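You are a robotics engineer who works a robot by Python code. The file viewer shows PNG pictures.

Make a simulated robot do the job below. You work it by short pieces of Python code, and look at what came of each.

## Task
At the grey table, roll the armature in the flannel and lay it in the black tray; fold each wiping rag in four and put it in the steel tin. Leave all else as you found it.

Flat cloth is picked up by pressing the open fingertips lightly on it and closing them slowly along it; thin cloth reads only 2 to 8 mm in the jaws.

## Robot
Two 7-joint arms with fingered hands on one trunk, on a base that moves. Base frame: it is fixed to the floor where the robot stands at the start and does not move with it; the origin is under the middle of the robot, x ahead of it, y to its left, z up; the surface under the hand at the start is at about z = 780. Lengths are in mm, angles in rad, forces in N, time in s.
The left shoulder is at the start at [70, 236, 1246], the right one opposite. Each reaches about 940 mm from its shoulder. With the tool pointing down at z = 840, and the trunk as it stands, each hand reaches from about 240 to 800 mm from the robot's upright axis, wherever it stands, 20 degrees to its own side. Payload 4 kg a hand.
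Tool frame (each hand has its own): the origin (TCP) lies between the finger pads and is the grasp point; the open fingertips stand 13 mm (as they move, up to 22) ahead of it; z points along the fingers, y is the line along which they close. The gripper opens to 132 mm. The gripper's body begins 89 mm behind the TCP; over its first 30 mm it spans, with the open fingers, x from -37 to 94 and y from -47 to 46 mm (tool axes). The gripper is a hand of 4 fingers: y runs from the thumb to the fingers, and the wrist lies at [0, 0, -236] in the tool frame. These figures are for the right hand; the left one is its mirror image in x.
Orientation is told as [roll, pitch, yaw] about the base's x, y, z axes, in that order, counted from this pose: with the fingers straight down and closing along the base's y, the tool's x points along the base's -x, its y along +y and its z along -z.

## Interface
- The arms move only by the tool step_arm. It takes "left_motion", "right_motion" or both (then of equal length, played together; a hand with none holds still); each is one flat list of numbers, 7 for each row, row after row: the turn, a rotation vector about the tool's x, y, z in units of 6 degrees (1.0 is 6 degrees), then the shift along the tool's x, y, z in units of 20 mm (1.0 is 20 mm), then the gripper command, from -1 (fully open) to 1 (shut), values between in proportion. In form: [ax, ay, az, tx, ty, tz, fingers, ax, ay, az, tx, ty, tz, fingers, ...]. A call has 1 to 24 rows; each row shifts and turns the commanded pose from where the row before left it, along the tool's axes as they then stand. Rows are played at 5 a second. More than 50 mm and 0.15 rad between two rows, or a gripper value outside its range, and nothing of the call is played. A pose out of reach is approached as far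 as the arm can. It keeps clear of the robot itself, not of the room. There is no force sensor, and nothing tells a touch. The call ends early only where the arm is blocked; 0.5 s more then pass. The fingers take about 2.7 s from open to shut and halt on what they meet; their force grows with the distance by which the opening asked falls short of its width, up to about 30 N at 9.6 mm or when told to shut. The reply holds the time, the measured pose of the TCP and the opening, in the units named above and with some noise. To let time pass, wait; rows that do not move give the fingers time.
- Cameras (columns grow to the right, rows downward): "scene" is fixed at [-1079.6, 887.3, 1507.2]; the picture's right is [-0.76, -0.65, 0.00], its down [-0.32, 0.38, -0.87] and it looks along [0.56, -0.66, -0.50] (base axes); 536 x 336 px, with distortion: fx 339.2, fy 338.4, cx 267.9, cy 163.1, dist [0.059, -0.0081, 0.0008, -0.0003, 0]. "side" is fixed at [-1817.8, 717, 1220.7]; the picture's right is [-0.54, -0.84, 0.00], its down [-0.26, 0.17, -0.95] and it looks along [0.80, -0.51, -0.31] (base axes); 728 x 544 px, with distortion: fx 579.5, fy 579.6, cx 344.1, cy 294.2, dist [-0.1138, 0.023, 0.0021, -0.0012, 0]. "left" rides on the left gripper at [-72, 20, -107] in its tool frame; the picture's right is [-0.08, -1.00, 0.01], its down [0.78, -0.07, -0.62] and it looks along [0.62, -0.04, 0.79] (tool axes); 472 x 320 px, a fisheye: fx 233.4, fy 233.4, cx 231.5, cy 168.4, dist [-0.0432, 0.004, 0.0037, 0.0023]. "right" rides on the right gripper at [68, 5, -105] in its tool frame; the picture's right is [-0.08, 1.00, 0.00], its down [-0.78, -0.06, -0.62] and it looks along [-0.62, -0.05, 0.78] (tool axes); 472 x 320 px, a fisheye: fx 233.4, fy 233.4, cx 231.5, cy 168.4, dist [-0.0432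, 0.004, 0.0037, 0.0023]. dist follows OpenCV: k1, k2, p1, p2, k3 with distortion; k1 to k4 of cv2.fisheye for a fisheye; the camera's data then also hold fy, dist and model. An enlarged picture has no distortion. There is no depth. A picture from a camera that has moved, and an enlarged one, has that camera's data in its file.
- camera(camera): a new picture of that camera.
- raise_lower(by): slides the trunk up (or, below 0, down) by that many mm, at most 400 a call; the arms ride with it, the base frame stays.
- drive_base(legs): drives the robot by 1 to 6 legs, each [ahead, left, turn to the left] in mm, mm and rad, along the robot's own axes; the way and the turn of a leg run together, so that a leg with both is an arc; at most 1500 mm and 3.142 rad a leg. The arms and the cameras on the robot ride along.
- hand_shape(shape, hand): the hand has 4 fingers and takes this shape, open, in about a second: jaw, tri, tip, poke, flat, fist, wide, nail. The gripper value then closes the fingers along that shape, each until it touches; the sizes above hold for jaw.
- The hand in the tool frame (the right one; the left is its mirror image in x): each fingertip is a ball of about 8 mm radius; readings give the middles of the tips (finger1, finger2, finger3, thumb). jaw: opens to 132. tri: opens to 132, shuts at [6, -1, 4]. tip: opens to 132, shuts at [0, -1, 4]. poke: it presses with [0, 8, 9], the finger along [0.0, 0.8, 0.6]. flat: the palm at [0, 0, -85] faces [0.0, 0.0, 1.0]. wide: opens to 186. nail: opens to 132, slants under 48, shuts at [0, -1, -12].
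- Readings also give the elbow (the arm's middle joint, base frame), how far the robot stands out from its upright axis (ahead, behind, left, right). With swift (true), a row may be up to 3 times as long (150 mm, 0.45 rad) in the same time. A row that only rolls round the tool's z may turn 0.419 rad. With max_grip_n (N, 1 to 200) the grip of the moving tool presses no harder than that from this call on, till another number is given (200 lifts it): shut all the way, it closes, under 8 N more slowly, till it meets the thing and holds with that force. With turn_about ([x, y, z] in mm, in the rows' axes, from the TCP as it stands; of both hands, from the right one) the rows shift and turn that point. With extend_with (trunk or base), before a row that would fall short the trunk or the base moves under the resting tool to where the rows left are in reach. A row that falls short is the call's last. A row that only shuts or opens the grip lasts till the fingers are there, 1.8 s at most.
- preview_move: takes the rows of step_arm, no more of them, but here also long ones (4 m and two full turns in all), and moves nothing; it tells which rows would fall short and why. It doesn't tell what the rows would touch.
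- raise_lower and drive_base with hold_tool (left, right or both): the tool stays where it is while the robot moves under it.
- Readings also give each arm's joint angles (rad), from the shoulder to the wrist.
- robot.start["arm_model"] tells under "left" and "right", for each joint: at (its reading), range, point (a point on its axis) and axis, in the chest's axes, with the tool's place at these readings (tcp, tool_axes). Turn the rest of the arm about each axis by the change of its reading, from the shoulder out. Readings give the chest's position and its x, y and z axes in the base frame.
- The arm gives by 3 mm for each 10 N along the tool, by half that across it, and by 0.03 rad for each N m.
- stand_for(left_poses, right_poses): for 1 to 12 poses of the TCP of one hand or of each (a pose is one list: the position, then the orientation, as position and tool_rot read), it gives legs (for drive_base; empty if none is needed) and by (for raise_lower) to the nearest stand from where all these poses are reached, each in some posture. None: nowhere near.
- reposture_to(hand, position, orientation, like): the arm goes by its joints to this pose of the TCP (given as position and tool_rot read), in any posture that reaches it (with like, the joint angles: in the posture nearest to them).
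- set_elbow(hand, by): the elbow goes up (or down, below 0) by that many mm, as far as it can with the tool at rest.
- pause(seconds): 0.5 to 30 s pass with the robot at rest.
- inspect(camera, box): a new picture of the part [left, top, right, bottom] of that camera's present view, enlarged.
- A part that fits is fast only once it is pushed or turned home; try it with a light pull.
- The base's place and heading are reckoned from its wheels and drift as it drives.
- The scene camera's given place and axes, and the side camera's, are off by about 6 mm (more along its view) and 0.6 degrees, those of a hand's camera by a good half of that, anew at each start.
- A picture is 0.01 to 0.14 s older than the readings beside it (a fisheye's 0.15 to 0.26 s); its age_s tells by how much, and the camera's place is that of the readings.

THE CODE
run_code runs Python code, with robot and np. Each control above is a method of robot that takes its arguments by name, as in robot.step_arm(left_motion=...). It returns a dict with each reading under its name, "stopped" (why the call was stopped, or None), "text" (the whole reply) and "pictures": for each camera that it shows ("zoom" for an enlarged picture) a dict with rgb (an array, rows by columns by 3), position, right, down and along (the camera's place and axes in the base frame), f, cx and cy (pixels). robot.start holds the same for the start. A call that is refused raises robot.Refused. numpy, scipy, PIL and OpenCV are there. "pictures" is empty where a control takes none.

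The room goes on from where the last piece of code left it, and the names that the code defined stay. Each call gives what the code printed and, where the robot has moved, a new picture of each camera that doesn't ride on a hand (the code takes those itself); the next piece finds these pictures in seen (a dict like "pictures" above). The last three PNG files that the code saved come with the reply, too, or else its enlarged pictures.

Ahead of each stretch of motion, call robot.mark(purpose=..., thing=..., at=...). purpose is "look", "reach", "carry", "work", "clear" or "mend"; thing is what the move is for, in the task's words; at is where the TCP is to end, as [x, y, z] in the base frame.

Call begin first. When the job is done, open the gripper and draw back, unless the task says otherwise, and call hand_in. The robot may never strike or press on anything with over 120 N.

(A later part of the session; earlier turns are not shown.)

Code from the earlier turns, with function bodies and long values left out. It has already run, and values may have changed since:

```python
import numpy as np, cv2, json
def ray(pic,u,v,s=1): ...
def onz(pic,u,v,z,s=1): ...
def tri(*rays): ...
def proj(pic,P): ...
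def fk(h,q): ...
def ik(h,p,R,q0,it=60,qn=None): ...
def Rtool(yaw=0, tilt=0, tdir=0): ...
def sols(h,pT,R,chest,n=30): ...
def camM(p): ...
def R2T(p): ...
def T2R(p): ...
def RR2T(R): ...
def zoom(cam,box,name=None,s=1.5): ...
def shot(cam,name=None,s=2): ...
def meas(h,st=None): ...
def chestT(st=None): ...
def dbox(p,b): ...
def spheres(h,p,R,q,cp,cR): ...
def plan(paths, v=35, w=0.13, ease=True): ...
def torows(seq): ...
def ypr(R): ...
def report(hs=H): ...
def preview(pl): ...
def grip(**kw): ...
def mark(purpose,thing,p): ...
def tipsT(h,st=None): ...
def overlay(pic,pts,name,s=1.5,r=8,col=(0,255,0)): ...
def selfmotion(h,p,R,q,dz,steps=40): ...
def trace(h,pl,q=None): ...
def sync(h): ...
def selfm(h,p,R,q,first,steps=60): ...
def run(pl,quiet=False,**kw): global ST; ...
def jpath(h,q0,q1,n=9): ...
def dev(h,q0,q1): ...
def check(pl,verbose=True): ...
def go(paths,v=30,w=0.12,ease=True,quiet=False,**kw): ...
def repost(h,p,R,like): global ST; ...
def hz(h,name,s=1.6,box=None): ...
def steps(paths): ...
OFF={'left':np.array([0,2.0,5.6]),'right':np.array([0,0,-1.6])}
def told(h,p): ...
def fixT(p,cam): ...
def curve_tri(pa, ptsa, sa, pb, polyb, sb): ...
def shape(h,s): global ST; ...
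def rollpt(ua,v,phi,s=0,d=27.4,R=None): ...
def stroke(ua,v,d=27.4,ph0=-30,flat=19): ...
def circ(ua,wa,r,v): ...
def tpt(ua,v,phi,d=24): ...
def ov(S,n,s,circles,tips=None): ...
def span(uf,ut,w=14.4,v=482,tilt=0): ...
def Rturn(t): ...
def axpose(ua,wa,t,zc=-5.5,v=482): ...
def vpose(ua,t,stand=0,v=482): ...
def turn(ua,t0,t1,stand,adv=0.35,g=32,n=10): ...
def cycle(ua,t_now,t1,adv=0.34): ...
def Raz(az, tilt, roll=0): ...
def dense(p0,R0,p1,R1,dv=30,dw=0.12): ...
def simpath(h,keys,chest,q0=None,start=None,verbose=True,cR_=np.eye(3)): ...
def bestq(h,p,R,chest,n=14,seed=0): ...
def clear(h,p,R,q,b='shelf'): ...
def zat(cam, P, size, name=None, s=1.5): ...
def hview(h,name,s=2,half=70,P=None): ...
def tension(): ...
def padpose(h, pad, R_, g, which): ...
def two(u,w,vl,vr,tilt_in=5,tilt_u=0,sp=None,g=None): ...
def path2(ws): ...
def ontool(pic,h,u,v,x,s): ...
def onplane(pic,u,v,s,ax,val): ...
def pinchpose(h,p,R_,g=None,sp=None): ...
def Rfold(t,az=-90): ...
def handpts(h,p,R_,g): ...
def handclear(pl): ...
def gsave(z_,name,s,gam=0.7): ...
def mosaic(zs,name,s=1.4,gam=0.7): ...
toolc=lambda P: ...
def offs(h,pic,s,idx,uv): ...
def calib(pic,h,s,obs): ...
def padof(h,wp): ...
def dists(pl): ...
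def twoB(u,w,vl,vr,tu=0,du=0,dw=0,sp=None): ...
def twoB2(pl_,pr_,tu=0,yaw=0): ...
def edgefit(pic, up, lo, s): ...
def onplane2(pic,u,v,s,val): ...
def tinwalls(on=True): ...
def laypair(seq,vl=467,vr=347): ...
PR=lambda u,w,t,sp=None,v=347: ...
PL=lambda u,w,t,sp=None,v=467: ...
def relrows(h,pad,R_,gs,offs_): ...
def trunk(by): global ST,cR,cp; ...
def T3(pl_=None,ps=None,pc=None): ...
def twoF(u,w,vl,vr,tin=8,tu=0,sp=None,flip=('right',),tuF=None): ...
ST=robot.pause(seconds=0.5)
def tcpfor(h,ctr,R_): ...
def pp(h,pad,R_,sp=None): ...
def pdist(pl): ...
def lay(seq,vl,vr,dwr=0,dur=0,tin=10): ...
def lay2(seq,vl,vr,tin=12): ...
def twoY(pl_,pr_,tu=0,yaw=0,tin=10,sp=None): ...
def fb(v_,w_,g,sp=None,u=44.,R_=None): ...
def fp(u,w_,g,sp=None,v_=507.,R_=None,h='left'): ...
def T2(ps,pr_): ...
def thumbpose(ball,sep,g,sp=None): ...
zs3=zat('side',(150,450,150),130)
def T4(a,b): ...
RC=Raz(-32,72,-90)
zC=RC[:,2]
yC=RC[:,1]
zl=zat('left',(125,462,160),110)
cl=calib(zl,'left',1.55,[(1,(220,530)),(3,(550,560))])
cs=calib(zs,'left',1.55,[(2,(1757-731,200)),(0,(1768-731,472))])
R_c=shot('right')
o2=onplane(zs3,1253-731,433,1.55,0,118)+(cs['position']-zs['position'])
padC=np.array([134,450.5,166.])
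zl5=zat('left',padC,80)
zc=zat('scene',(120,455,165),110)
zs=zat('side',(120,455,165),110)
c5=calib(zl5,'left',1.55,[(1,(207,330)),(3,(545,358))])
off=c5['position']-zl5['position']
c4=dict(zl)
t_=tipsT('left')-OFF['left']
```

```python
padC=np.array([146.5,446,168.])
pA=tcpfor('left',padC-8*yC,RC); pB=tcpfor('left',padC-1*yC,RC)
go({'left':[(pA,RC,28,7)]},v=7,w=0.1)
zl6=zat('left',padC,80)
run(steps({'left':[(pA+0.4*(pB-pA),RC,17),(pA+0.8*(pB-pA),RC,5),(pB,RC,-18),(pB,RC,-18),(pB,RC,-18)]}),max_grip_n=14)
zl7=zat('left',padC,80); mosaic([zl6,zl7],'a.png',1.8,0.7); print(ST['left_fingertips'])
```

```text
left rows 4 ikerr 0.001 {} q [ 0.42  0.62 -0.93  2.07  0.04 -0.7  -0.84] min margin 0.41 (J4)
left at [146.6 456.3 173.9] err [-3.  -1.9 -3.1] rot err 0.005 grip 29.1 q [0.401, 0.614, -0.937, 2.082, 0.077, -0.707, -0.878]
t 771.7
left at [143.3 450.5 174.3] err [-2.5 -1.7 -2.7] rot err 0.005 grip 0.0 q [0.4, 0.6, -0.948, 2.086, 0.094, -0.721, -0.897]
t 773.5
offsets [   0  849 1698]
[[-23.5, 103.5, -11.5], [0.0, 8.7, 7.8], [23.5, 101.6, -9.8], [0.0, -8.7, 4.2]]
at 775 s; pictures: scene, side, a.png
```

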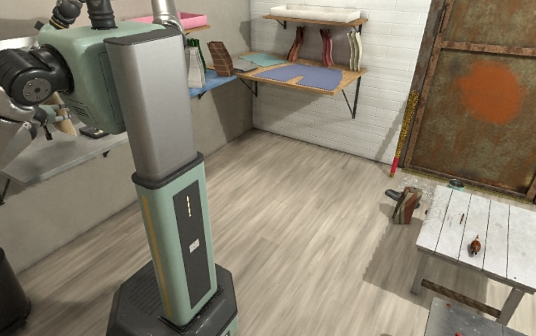

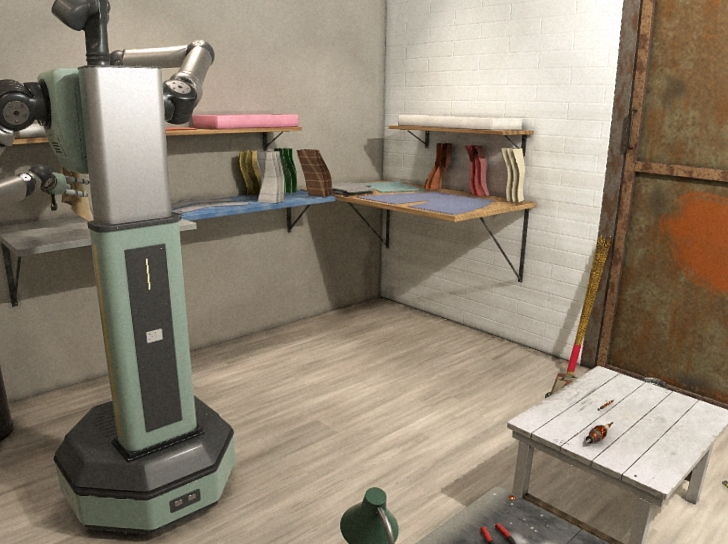

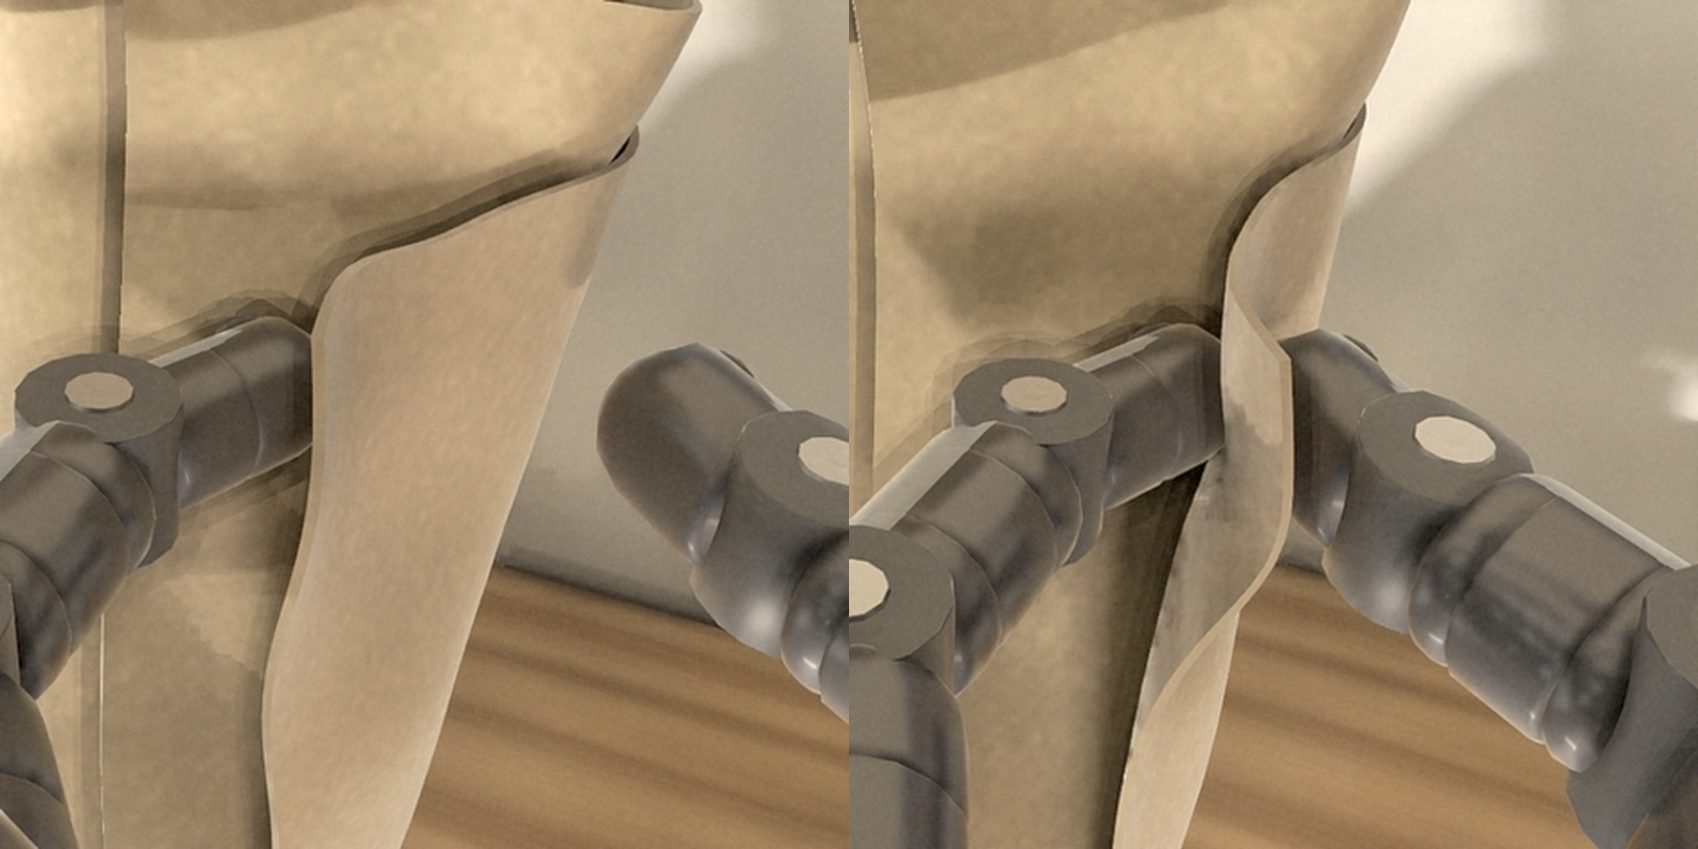

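```python
mark('work','tan rag: spread it by two corners',(168,562,290))
P={'right':[pp('right',(150,414,368),Raz(58,39,90)),pp('right',(154,428,354),Raz(68,36,90)),pp('right',(160,443,326),Raz(80,31,90)),pp('right',(168,452,303),Raz(90,26,90))],
   'left':[pp('left',(148,505,192),Raz(-46,63,-90)),pp('left',(152,590,236),Raz(-66,48,-90)),pp('left',(160,648,270),Raz(-82,30,-90)),pp('left',(168,671,283),Raz(-90,16,-90))]}
pl=plan(P,v=24,w=0.12); c_=handclear(pl); print(pdist(pl))
go(P,v=24,w=0.12)
zs=zat('side',(165,565,170),380); L=shot('left'); R_c=shot('right'); mosaic([L,R_c],'b.png',1.8,0.7); gsave(zs,'a.png',1.5,0.7)
```

```text
hand-hand (103, 4, (12, 10)) {}
[205. 204. 200. 198. 197. 197. 198. 199. 202. 205. 209. 212. 216. 219. 220.]
left rows 14 ikerr 0.001 {} q [ 1.96  0.63 -1.84  1.31 -1.43  0.53 -0.86] min margin 0.03 (J5)
right rows 14 ikerr 0.001 {} q [ 2.13  0.32 -2.17  1.43 -0.71  0.74 -0.19] min margin 0.40 (J3)
right at [167.5 448.5 302.6] err [-1.3 -2.3 -1.7] rot err 0.006 grip 0.0 q [2.136, 0.353, -2.149, 1.477, -0.723, 0.714, -0.19]
left at [167.7 673.8 289.4] err [-2.3 -1.3 -2.1] rot err 0.007 grip 0.0 q [1.932, 0.658, -1.773, 1.358, -1.459, 0.48, -0.843]
t 779.0
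offsets [   0  849 1698]
at 782 s; pictures: scene, side, b.png, a.png
```

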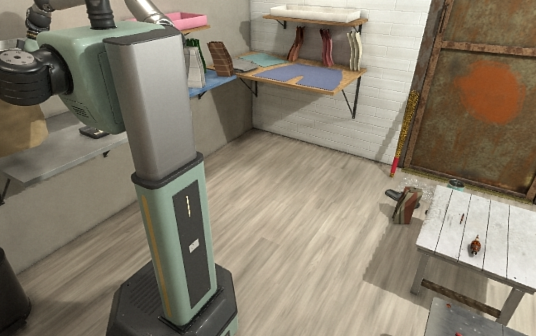

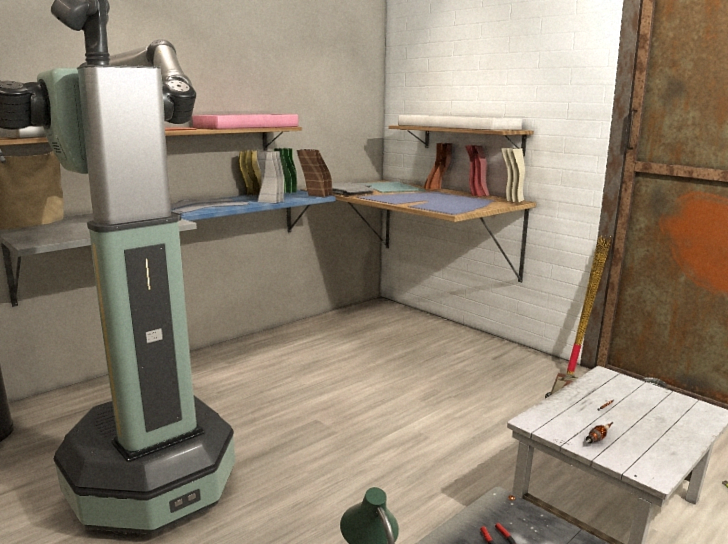

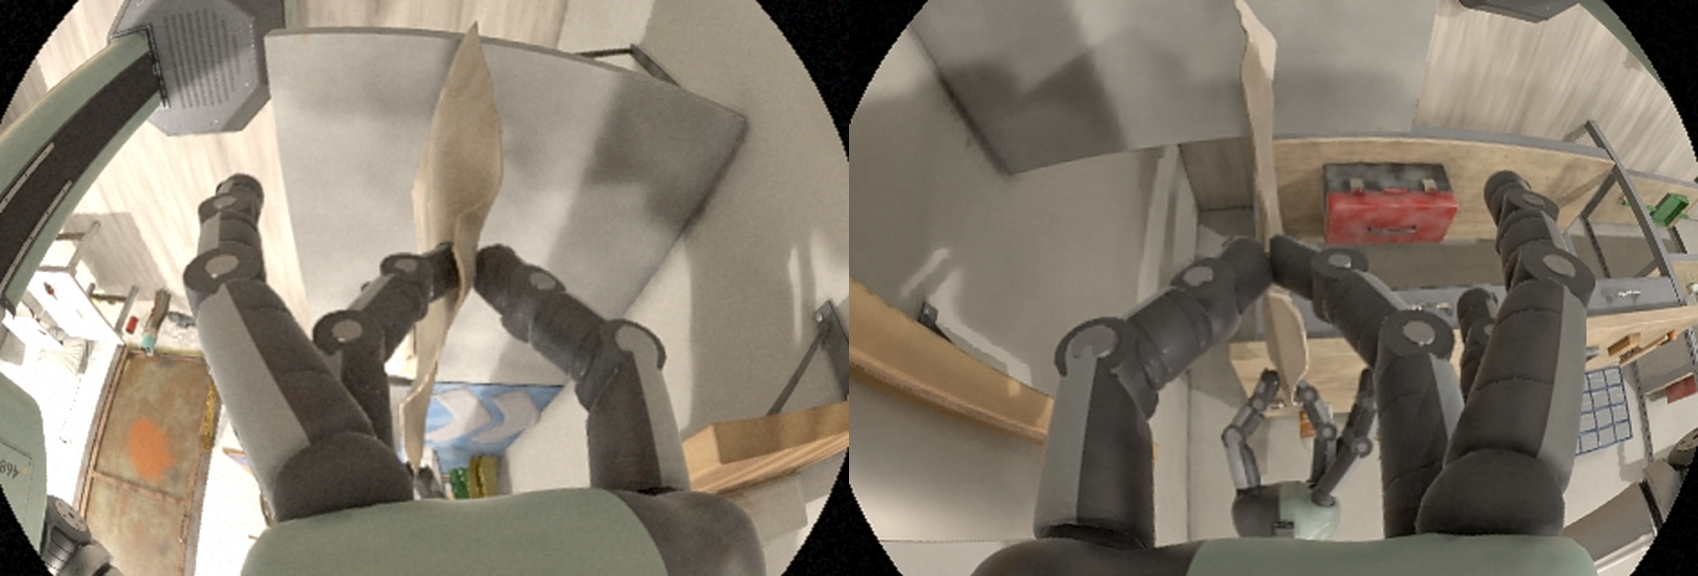

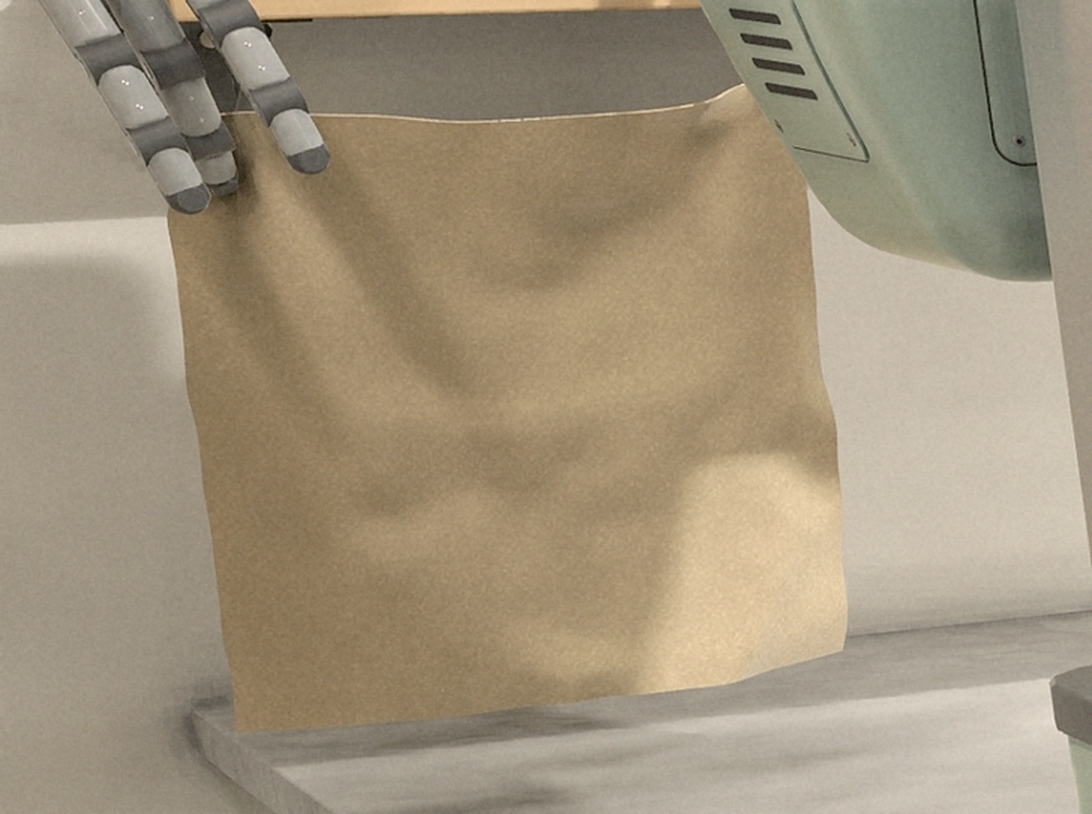

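```python
print('BL',tri(ray(zs,236,731,1.5),ray(L,476,20,1.8)),onplane(zs,236,731,1.5,0,175)); print('BR',onplane(zs,843,651,1.5,0,175),onplane(zs,843,651,1.5,0,190),'mid',onplane(zs,730,684,1.5,0,168))
print('top hem',onplane(zs,250,113,1.5,0,168),onplane(zs,480,121,1.5,0,168),onplane(zs,742,86,1.5,0,168),'left edge top',onplane(zs,168,212,1.5,0,168))
print(ST['left_fingertips'],ST['right_fingertips'])
zl=hview('left',None,half=45); zr=hview('right',None,half=45); mosaic([zl,zr],'a.png',1.5,0.6)
```

```text
BL (array([184.8 , 697.01,  45.78]), [3.6, 3.6]) [175.  702.   46.8]
BR [175.  460.   52.1] [190.  456.3  49.5] mid [168.  510.6  44.2]
top hem [168.  655.5 299.9] [168.  571.7 292.8] [168.  467.5 303. ] left edge top [168.  691.2 262. ]
[[-23.1, 78.1, 3.9], [0.5, 7.2, 7.2], [23.1, 77.2, 3.2], [0.1, -8.1, 5.5]] [[23.0, 77.8, 4.1], [0.3, 5.9, 6.7], [-23.7, 77.7, 3.4], [0.2, -6.2, 4.4]]
offsets [   0  708 1416]
at 782 s; pictures: a.png
```

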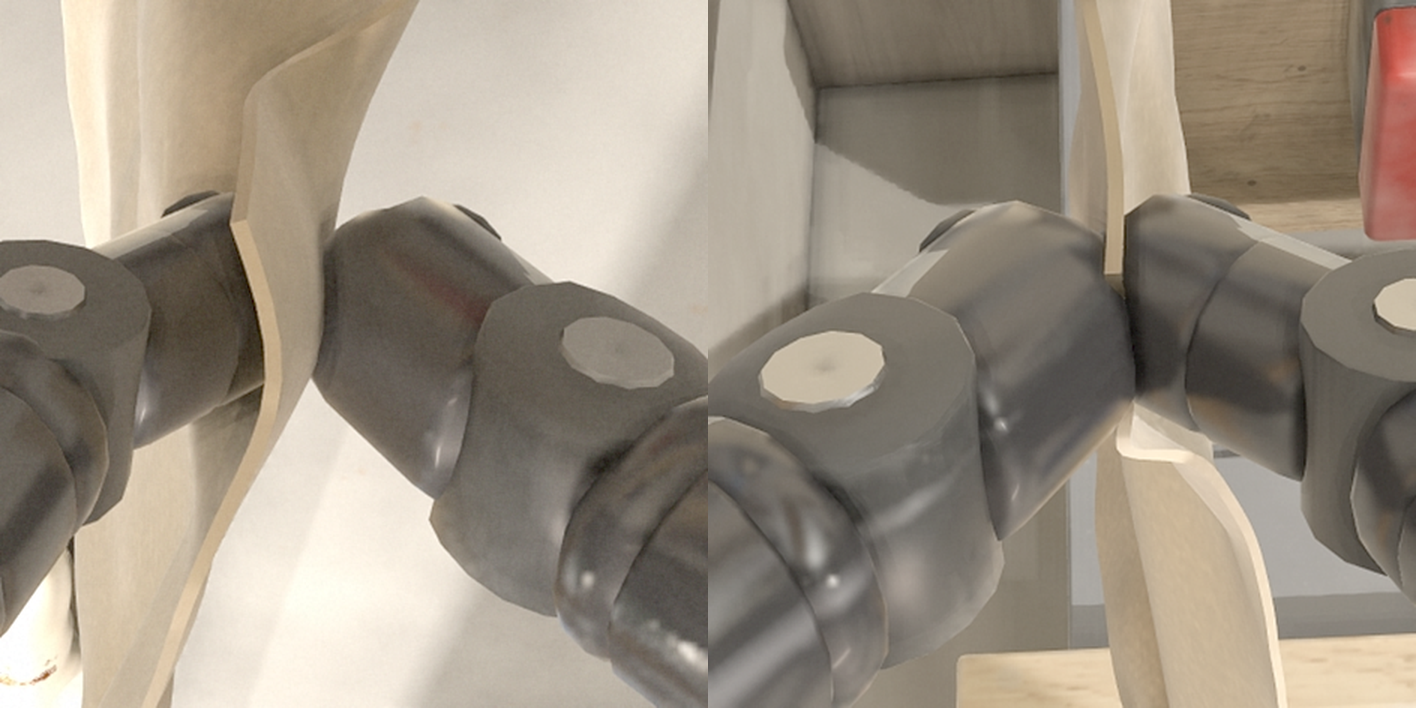

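```python
mark('work','tan rag: lay its lower half on the table',(-75,562,125))
def lay3(seq,vl,vr,tinl=12,tinr=22):
    P={'left':[],'right':[]}
    for u,w,tu,dul,dwr in seq:
        P['left'].append(two(u+dul,w,vl,vr,tinl,tu)['left']); P['right'].append(two(u,w+dwr,vl,vr,tinr,tu)['right'])
    return P
seq=[(164,256,6,1,19),(152,236,6,2,19),(100,202,6,6,18),(20,137,4,10,16),(-48,121,2,13,14),(-81,118,0,15,14)]
P=lay3(seq,673,452); pl=plan(P,v=19,w=0.1); handclear(pl); print(pdist(pl).max())
go(P,v=19,w=0.1)
zs=zat('side',(20,575,50),330); zc=zat('scene',(20,575,50),330); L=shot('left'); R_c=shot('right'); mosaic([L,R_c],'b.png',1.8,0.7); mosaic([zs,zc],'a.png',1.4,0.7)
```

```text
hand-hand (158, 2, (10, 5)) {}
222.0
left rows 19 ikerr 0.001 {} q [ 1.71  1.1  -1.85  2.32 -1.21  0.01 -0.37] min margin 0.02 (J5)
right rows 19 ikerr 0.001 {} q [ 1.97  0.45 -2.19  2.29 -0.64 -0.06  0.14] min margin 0.22 (J4)
left at [-66.6 675.2 123.6] err [-2.6 -1.6 -3. ] rot err 0.005 grip 0.0 q [1.805, 1.08, -1.981, 2.34, -1.152, 0.002, -0.342]
right at [-81.2 448.8 130.9] err [-1.  -2.3 -2.5] rot err 0.008 grip 0.0 q [1.976, 0.457, -2.204, 2.311, -0.628, -0.079, 0.141]
t 786.7
offsets [   0  849 1698]
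offsets [   0 1019 1769]
at 787 s; pictures: scene, side, b.png, a.png
```

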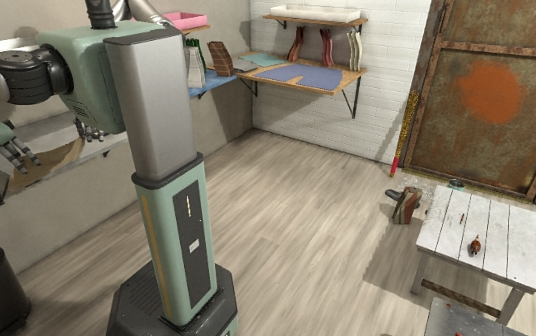

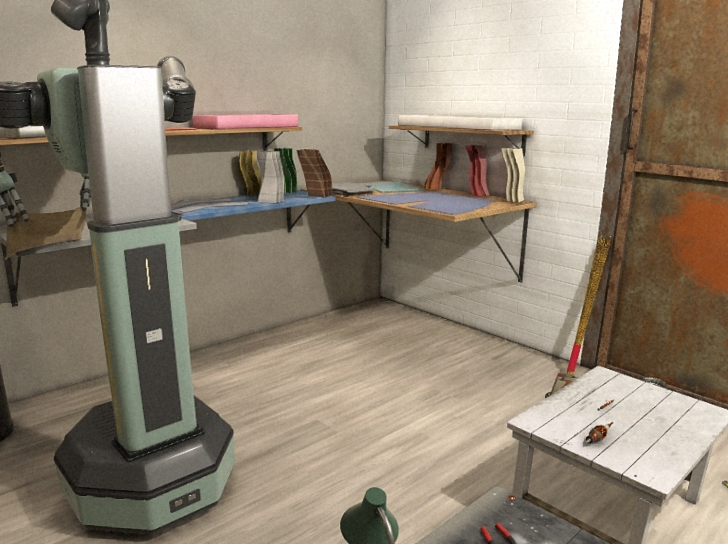

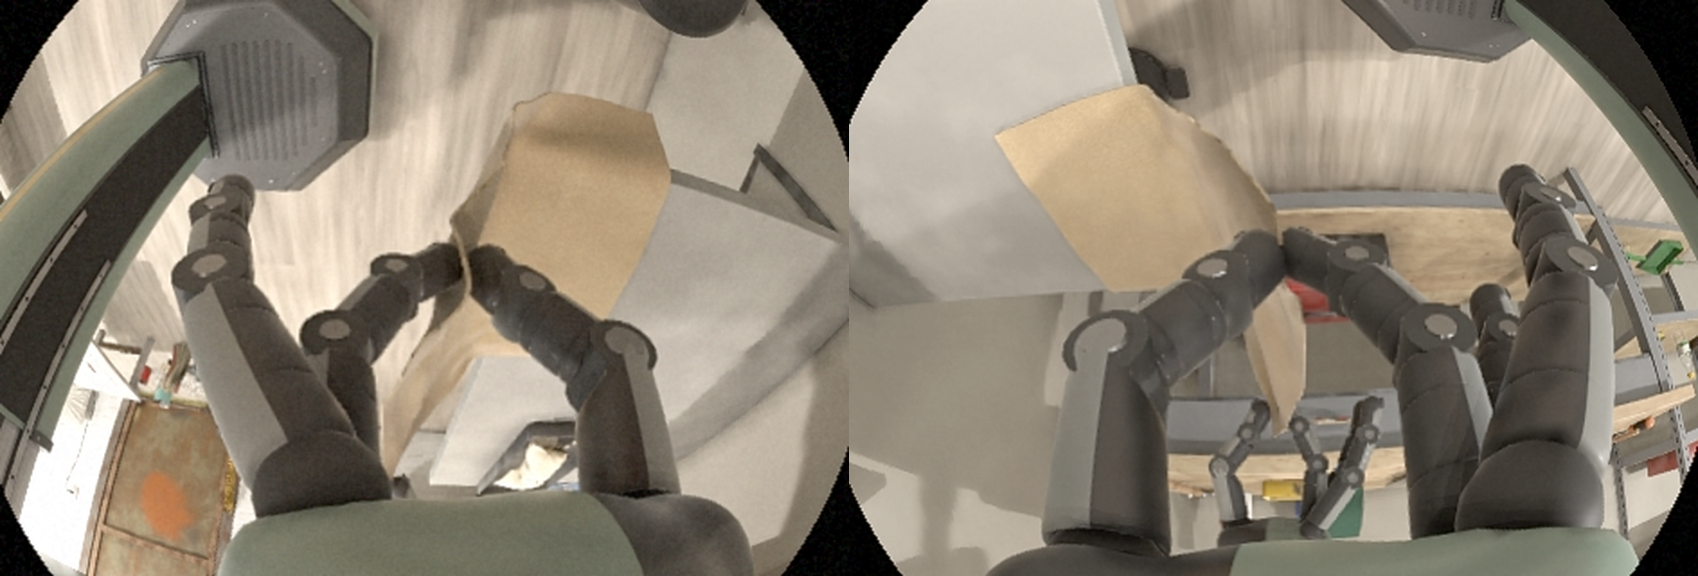

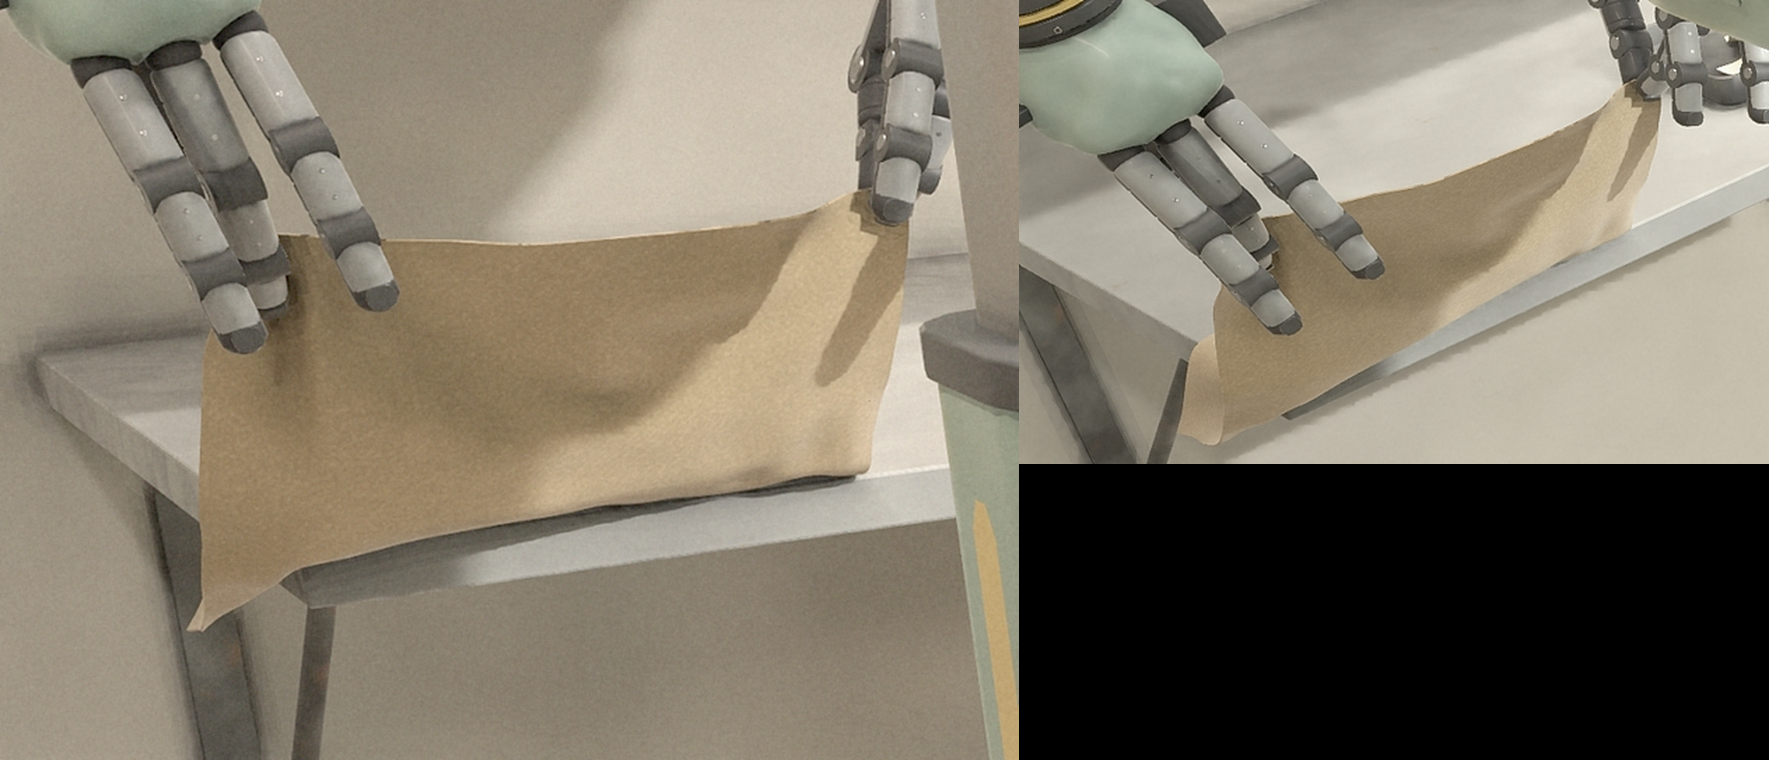

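```python
for nm,px,w_ in [('far hem at table edge',(671,178),2),('far hem mid',(645,248),2),('far hem',(612,312),2)]: print('L',nm,onz(L,*px,w_,1.8).round())
for nm,px in [('far-right corner',(995,135)),('far hem',(1020,175)),('far hem',(1065,232)),('far hem',(1110,290)),('right edge',(1070,102)),('right edge',(1140,85))]: print('R',nm,onz(R_c,px[0]-849,px[1],2,1.8).round())
print('corner BL',tri(ray(L,652,113,1.8),ray(zc,1181-1019,432,1.4)),tri(ray(L,652,113,1.8),ray(zs,188,629,1.4)))
```

```text
L far hem at table edge [ 76. 665.   2.]
L far hem mid [ 83. 605.   2.]
L far hem [ 87. 533.   2.]
R far-right corner [ 92. 463.   2.]
R far hem [ 91. 501.   2.]
R far hem [ 84. 567.   2.]
R far hem [ 79. 656.   2.]
R right edge [ 29. 455.   2.]
R right edge [-15. 454.   2.]
corner BL (array([ 71.06, 693.8 , -39.94]), [3.1, 3.1]) (array([ 70.27, 694.29, -39.25]), [3.4, 3.4])
at 787 s; pictures: none, as the robot has not moved
```

```python
mark('mend','tan rag: lay its lower half again, square',(-68,555,125))
seq=[(5,190,3,10,16),(100,258,6,4,19),(164,268,6,3,20),(155,240,6,4,20),(100,202,6,10,19),(20,137,4,16,16),(-47,121,2,19,14),(-79,118,0,20,14)]
P={'left':[],'right':[]}
for i,(u,w,tu,dul,dwr) in enumerate(seq):
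    dv=[5,1,0,0,0,0,0,0][i]; sp=[30,30,20,16,None,None,None,None][i]
    P['left'].append(two(u+dul,w,665+dv,0,12,tu,sp)['left']); P['right'].append(two(u,w+dwr,0,444+dv,22,tu,sp)['right'])
pl=plan(P,v=20,w=0.1); handclear(pl); print(pdist(pl).max())
go(P,v=20,w=0.1)
zs=zat('side',(20,575,50),330); zc=zat('scene',(20,575,50),330); L=shot('left'); R_c=shot('right'); mosaic([L,R_c],'b.png',1.8,0.7); mosaic([zs,zc],'a.png',1.4,0.7)
```

```text
hand-hand (158, 7, (10, 5)) {}
222.0
left rows 28 ikerr 0.001 {} q [ 1.8   1.05 -1.97  2.29 -1.15  0.03 -0.35] min margin 0.17 (J5)
right rows 28 ikerr 0.001 {} q [ 1.98  0.47 -2.21  2.29 -0.63 -0.05  0.12] min margin 0.22 (J4)
left at [-59.7 667.5 123.1] err [-2.7 -1.4 -3.5] rot err 0.003 grip 0.0 q [1.852, 1.031, -2.042, 2.318, -1.108, 0.016, -0.325]
right at [-79.4 440.9 130.8] err [-1.2 -2.2 -2.6] rot err 0.005 grip 0.0 q [1.984, 0.48, -2.224, 2.316, -0.618, -0.073, 0.122]
t 793.7
offsets [   0  849 1698]
offsets [   0 1019 1769]
at 794 s; pictures: scene, side, b.png, a.png
```

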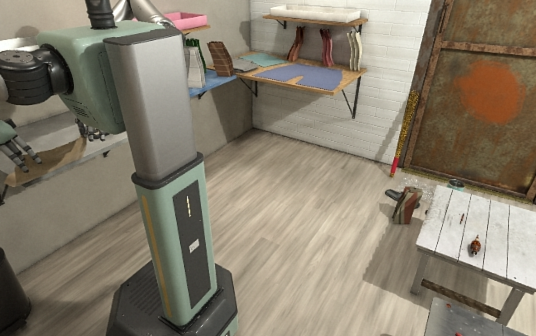

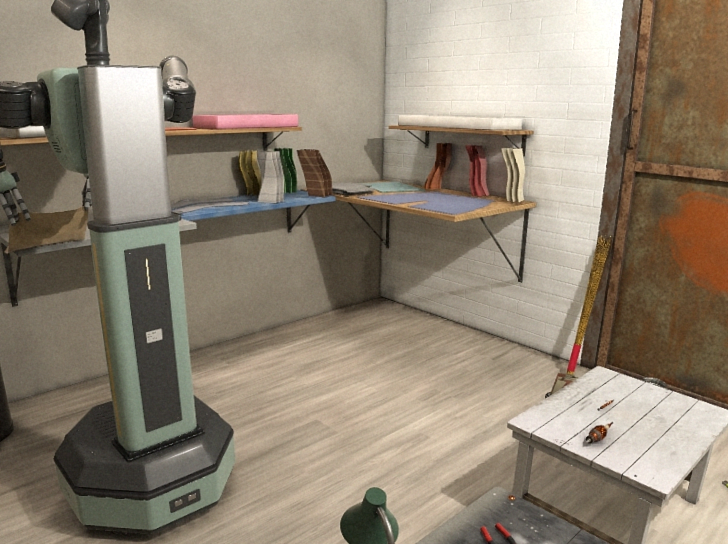

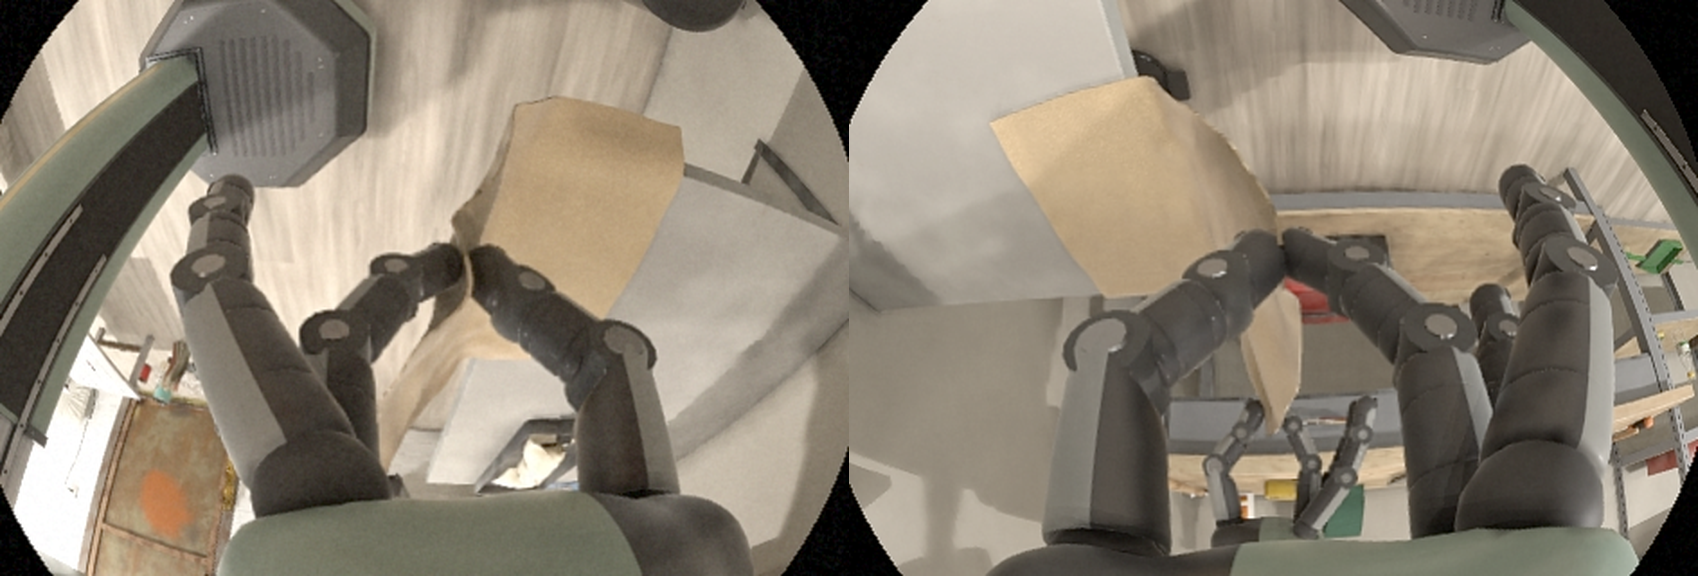

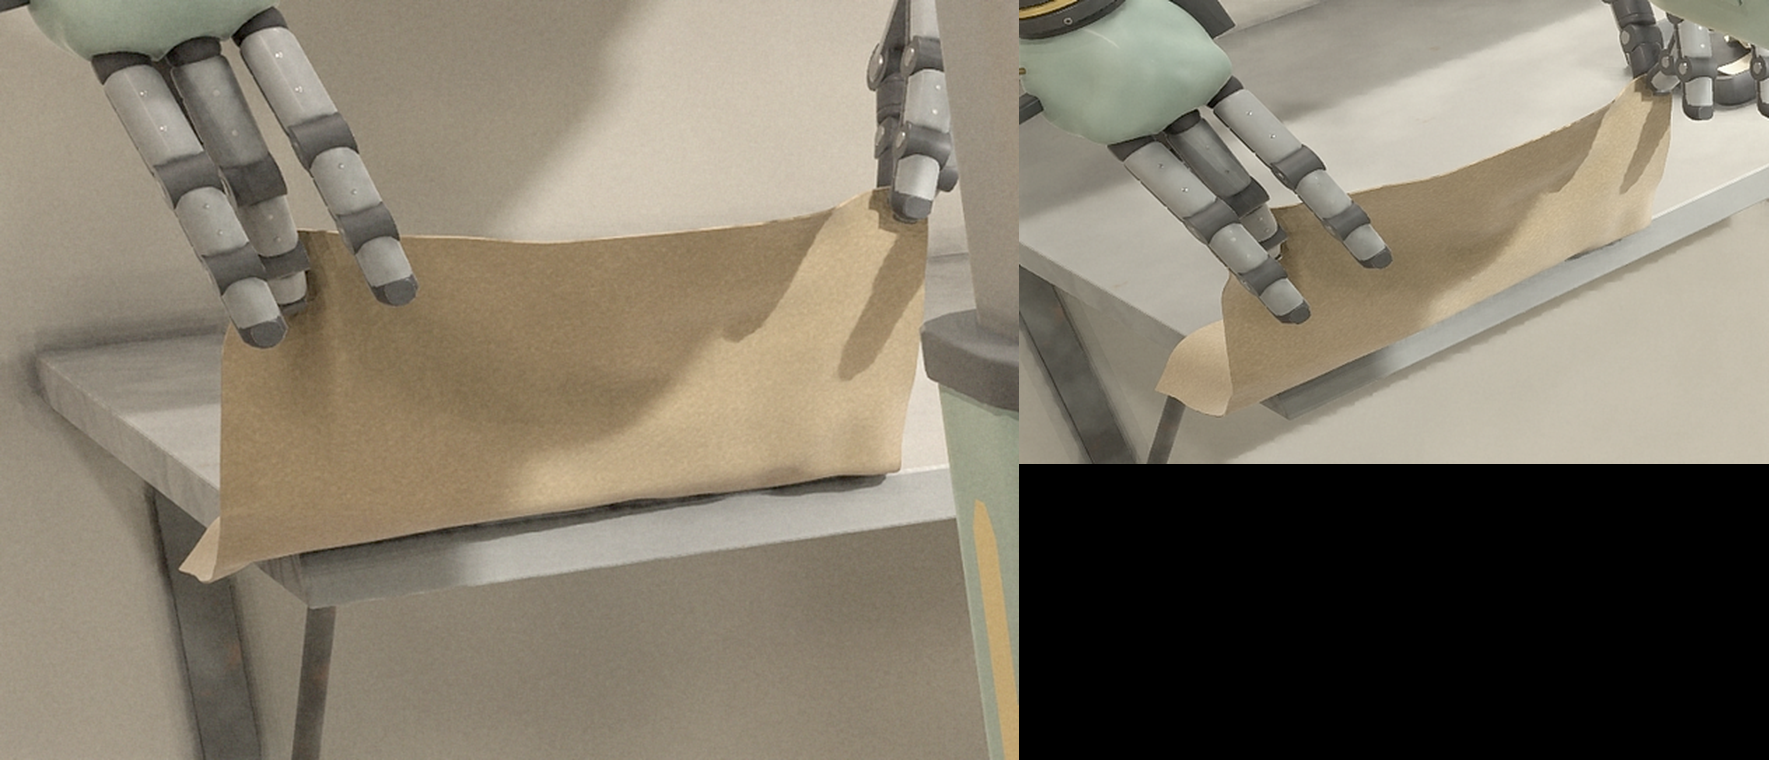

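```python
for nm,px,w_ in [('far hem at table edge',(685,172),2),('far hem mid',(650,245),2),('far hem',(608,315),2)]: print('L',nm,onz(L,*px,w_,1.8).round())
for nm,px in [('far-right corner',(990,124)),('far hem',(1015,168)),('far hem',(1058,232)),('far hem',(1100,292)),('right edge',(1070,93)),('right edge',(1145,76))]: print('R',nm,onz(R_c,px[0]-849,px[1],2,1.8).round())
print('corner BL',tri(ray(L,681,128,1.8),ray(zc,1155-1019,390,1.4)),tri(ray(L,681,128,1.8),ray(zs,179,571,1.4)))
print('left edge near pad',onplane(zs,222,345,1.4,0,-55),'top hem',onplane(zs,300,230,1.4,0,-60))
print((tipsT('right')-OFF['right']).round(1)); print((tipsT('left')-OFF['left']).round(1))
```

```text
L far hem at table edge [ 91. 664.   2.]
L far hem mid [ 92. 600.   2.]
L far hem [ 91. 521.   2.]
R far-right corner [ 92. 445.   2.]
R far hem [ 93. 486.   2.]
R far hem [ 92. 558.   2.]
R far hem [ 93. 651.   2.]
R right edge [ 29. 441.   2.]
R right edge [-17. 441.   2.]
corner BL (array([ 88.6 , 690.3 , -17.71]), [4.6, 4.6]) (array([ 89.17, 689.62, -19.19]), [4.4, 4.4])
left edge near pad [-55.  688.4  93.2] top hem [-60.  656.8 133.8]
[[-157.1  421.2  119.7]
 [ -85.2  443.2  126. ]
 [-157.1  464.3  137.7]
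 [ -73.1  442.4  128.3]]
[[-137.9  687.1  109.1]
 [ -66.9  663.5  110.6]
 [-136.9  642.1  119.3]
 [ -51.6  665.1  113.5]]
at 794 s; pictures: none, as the robot has not moved
```

```python
mark('work','tan rag: first fold',(80,563,15))
def twoZ(pl_,pr_,tu,tl,tr,sp=None): return {'left':pinchpose('left',pl_,two(0,0,0,0,tl,tu)['left'][1],None,sp),'right':pinchpose('right',pr_,two(0,0,0,0,tr,tu)['right'][1],None,sp)}
ws=[twoZ((-34,668,114),(-48,447,128),0,12,21),twoZ((8,671,98),(2,449,112),-4,10,19),twoZ((42,673,72),(45,451,82),-8,8,17),twoZ((60,674,43),(72,452,47),-12,7,15,14),twoZ((71,674,24),(85,452,22),-15,6,14,10)]
P=path2(ws); pl=plan(P,v=18,w=0.1); handclear(pl); print(pdist(pl).max())
go(P,v=18,w=0.1)
zs=zat('side',(20,575,20),260); zc=zat('scene',(20,575,20),260); L=shot('left'); R_c=shot('right'); mosaic([L,R_c],'b.png',1.8,0.7); mosaic([zs,zc],'a.png',1.4,0.7)
print((tipsT('right')-OFF['right']).round(1)); print((tipsT('left')-OFF['left']).round(1))
```

```text
hand-hand (160, 2, (10, 5)) {('left', 'table'): (np.float64(13.0), 15, 15), ('right', 'table'): (np.float64(9.0), 15, 15)}
223.0
left rows 15 ikerr 0.001 {} q [ 1.64  0.53 -2.14  1.4  -1.14  0.42 -0.7 ] min margin 0.22 (J4)
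right rows 15 ikerr 0.000 {'tray': (46, 'cam', 15)} q [ 1.69  0.08 -2.36  1.28 -0.65  0.64 -0.22] min margin 0.21 (J3)
left at [ 72.4 676.1  29. ] err [-1.6 -1.3 -3.5] rot err 0.010 grip 0.0 q [1.63, 0.545, -2.115, 1.436, -1.148, 0.374, -0.682]
right at [ 86.5 449.5  21.3] err [-0.3 -2.1 -2.1] rot err 0.007 grip 0.0 q [1.648, 0.138, -2.246, 1.29, -0.778, 0.569, -0.298]
t 797.5
offsets [   0  849 1698]
offsets [   0 1019 1769]
[[  9.4 426.1  33.1]
 [ 79.1 450.7  18. ]
 [ 11.3 471.2  45. ]
 [ 91.4 450.6  17.2]]
[[ -4.5 697.7  36.9]
 [ 63.7 673.   18.3]
 [ -2.8 651.8  41.9]
 [ 79.3 674.   17.5]]
at 797 s; pictures: scene, side, b.png, a.png
```

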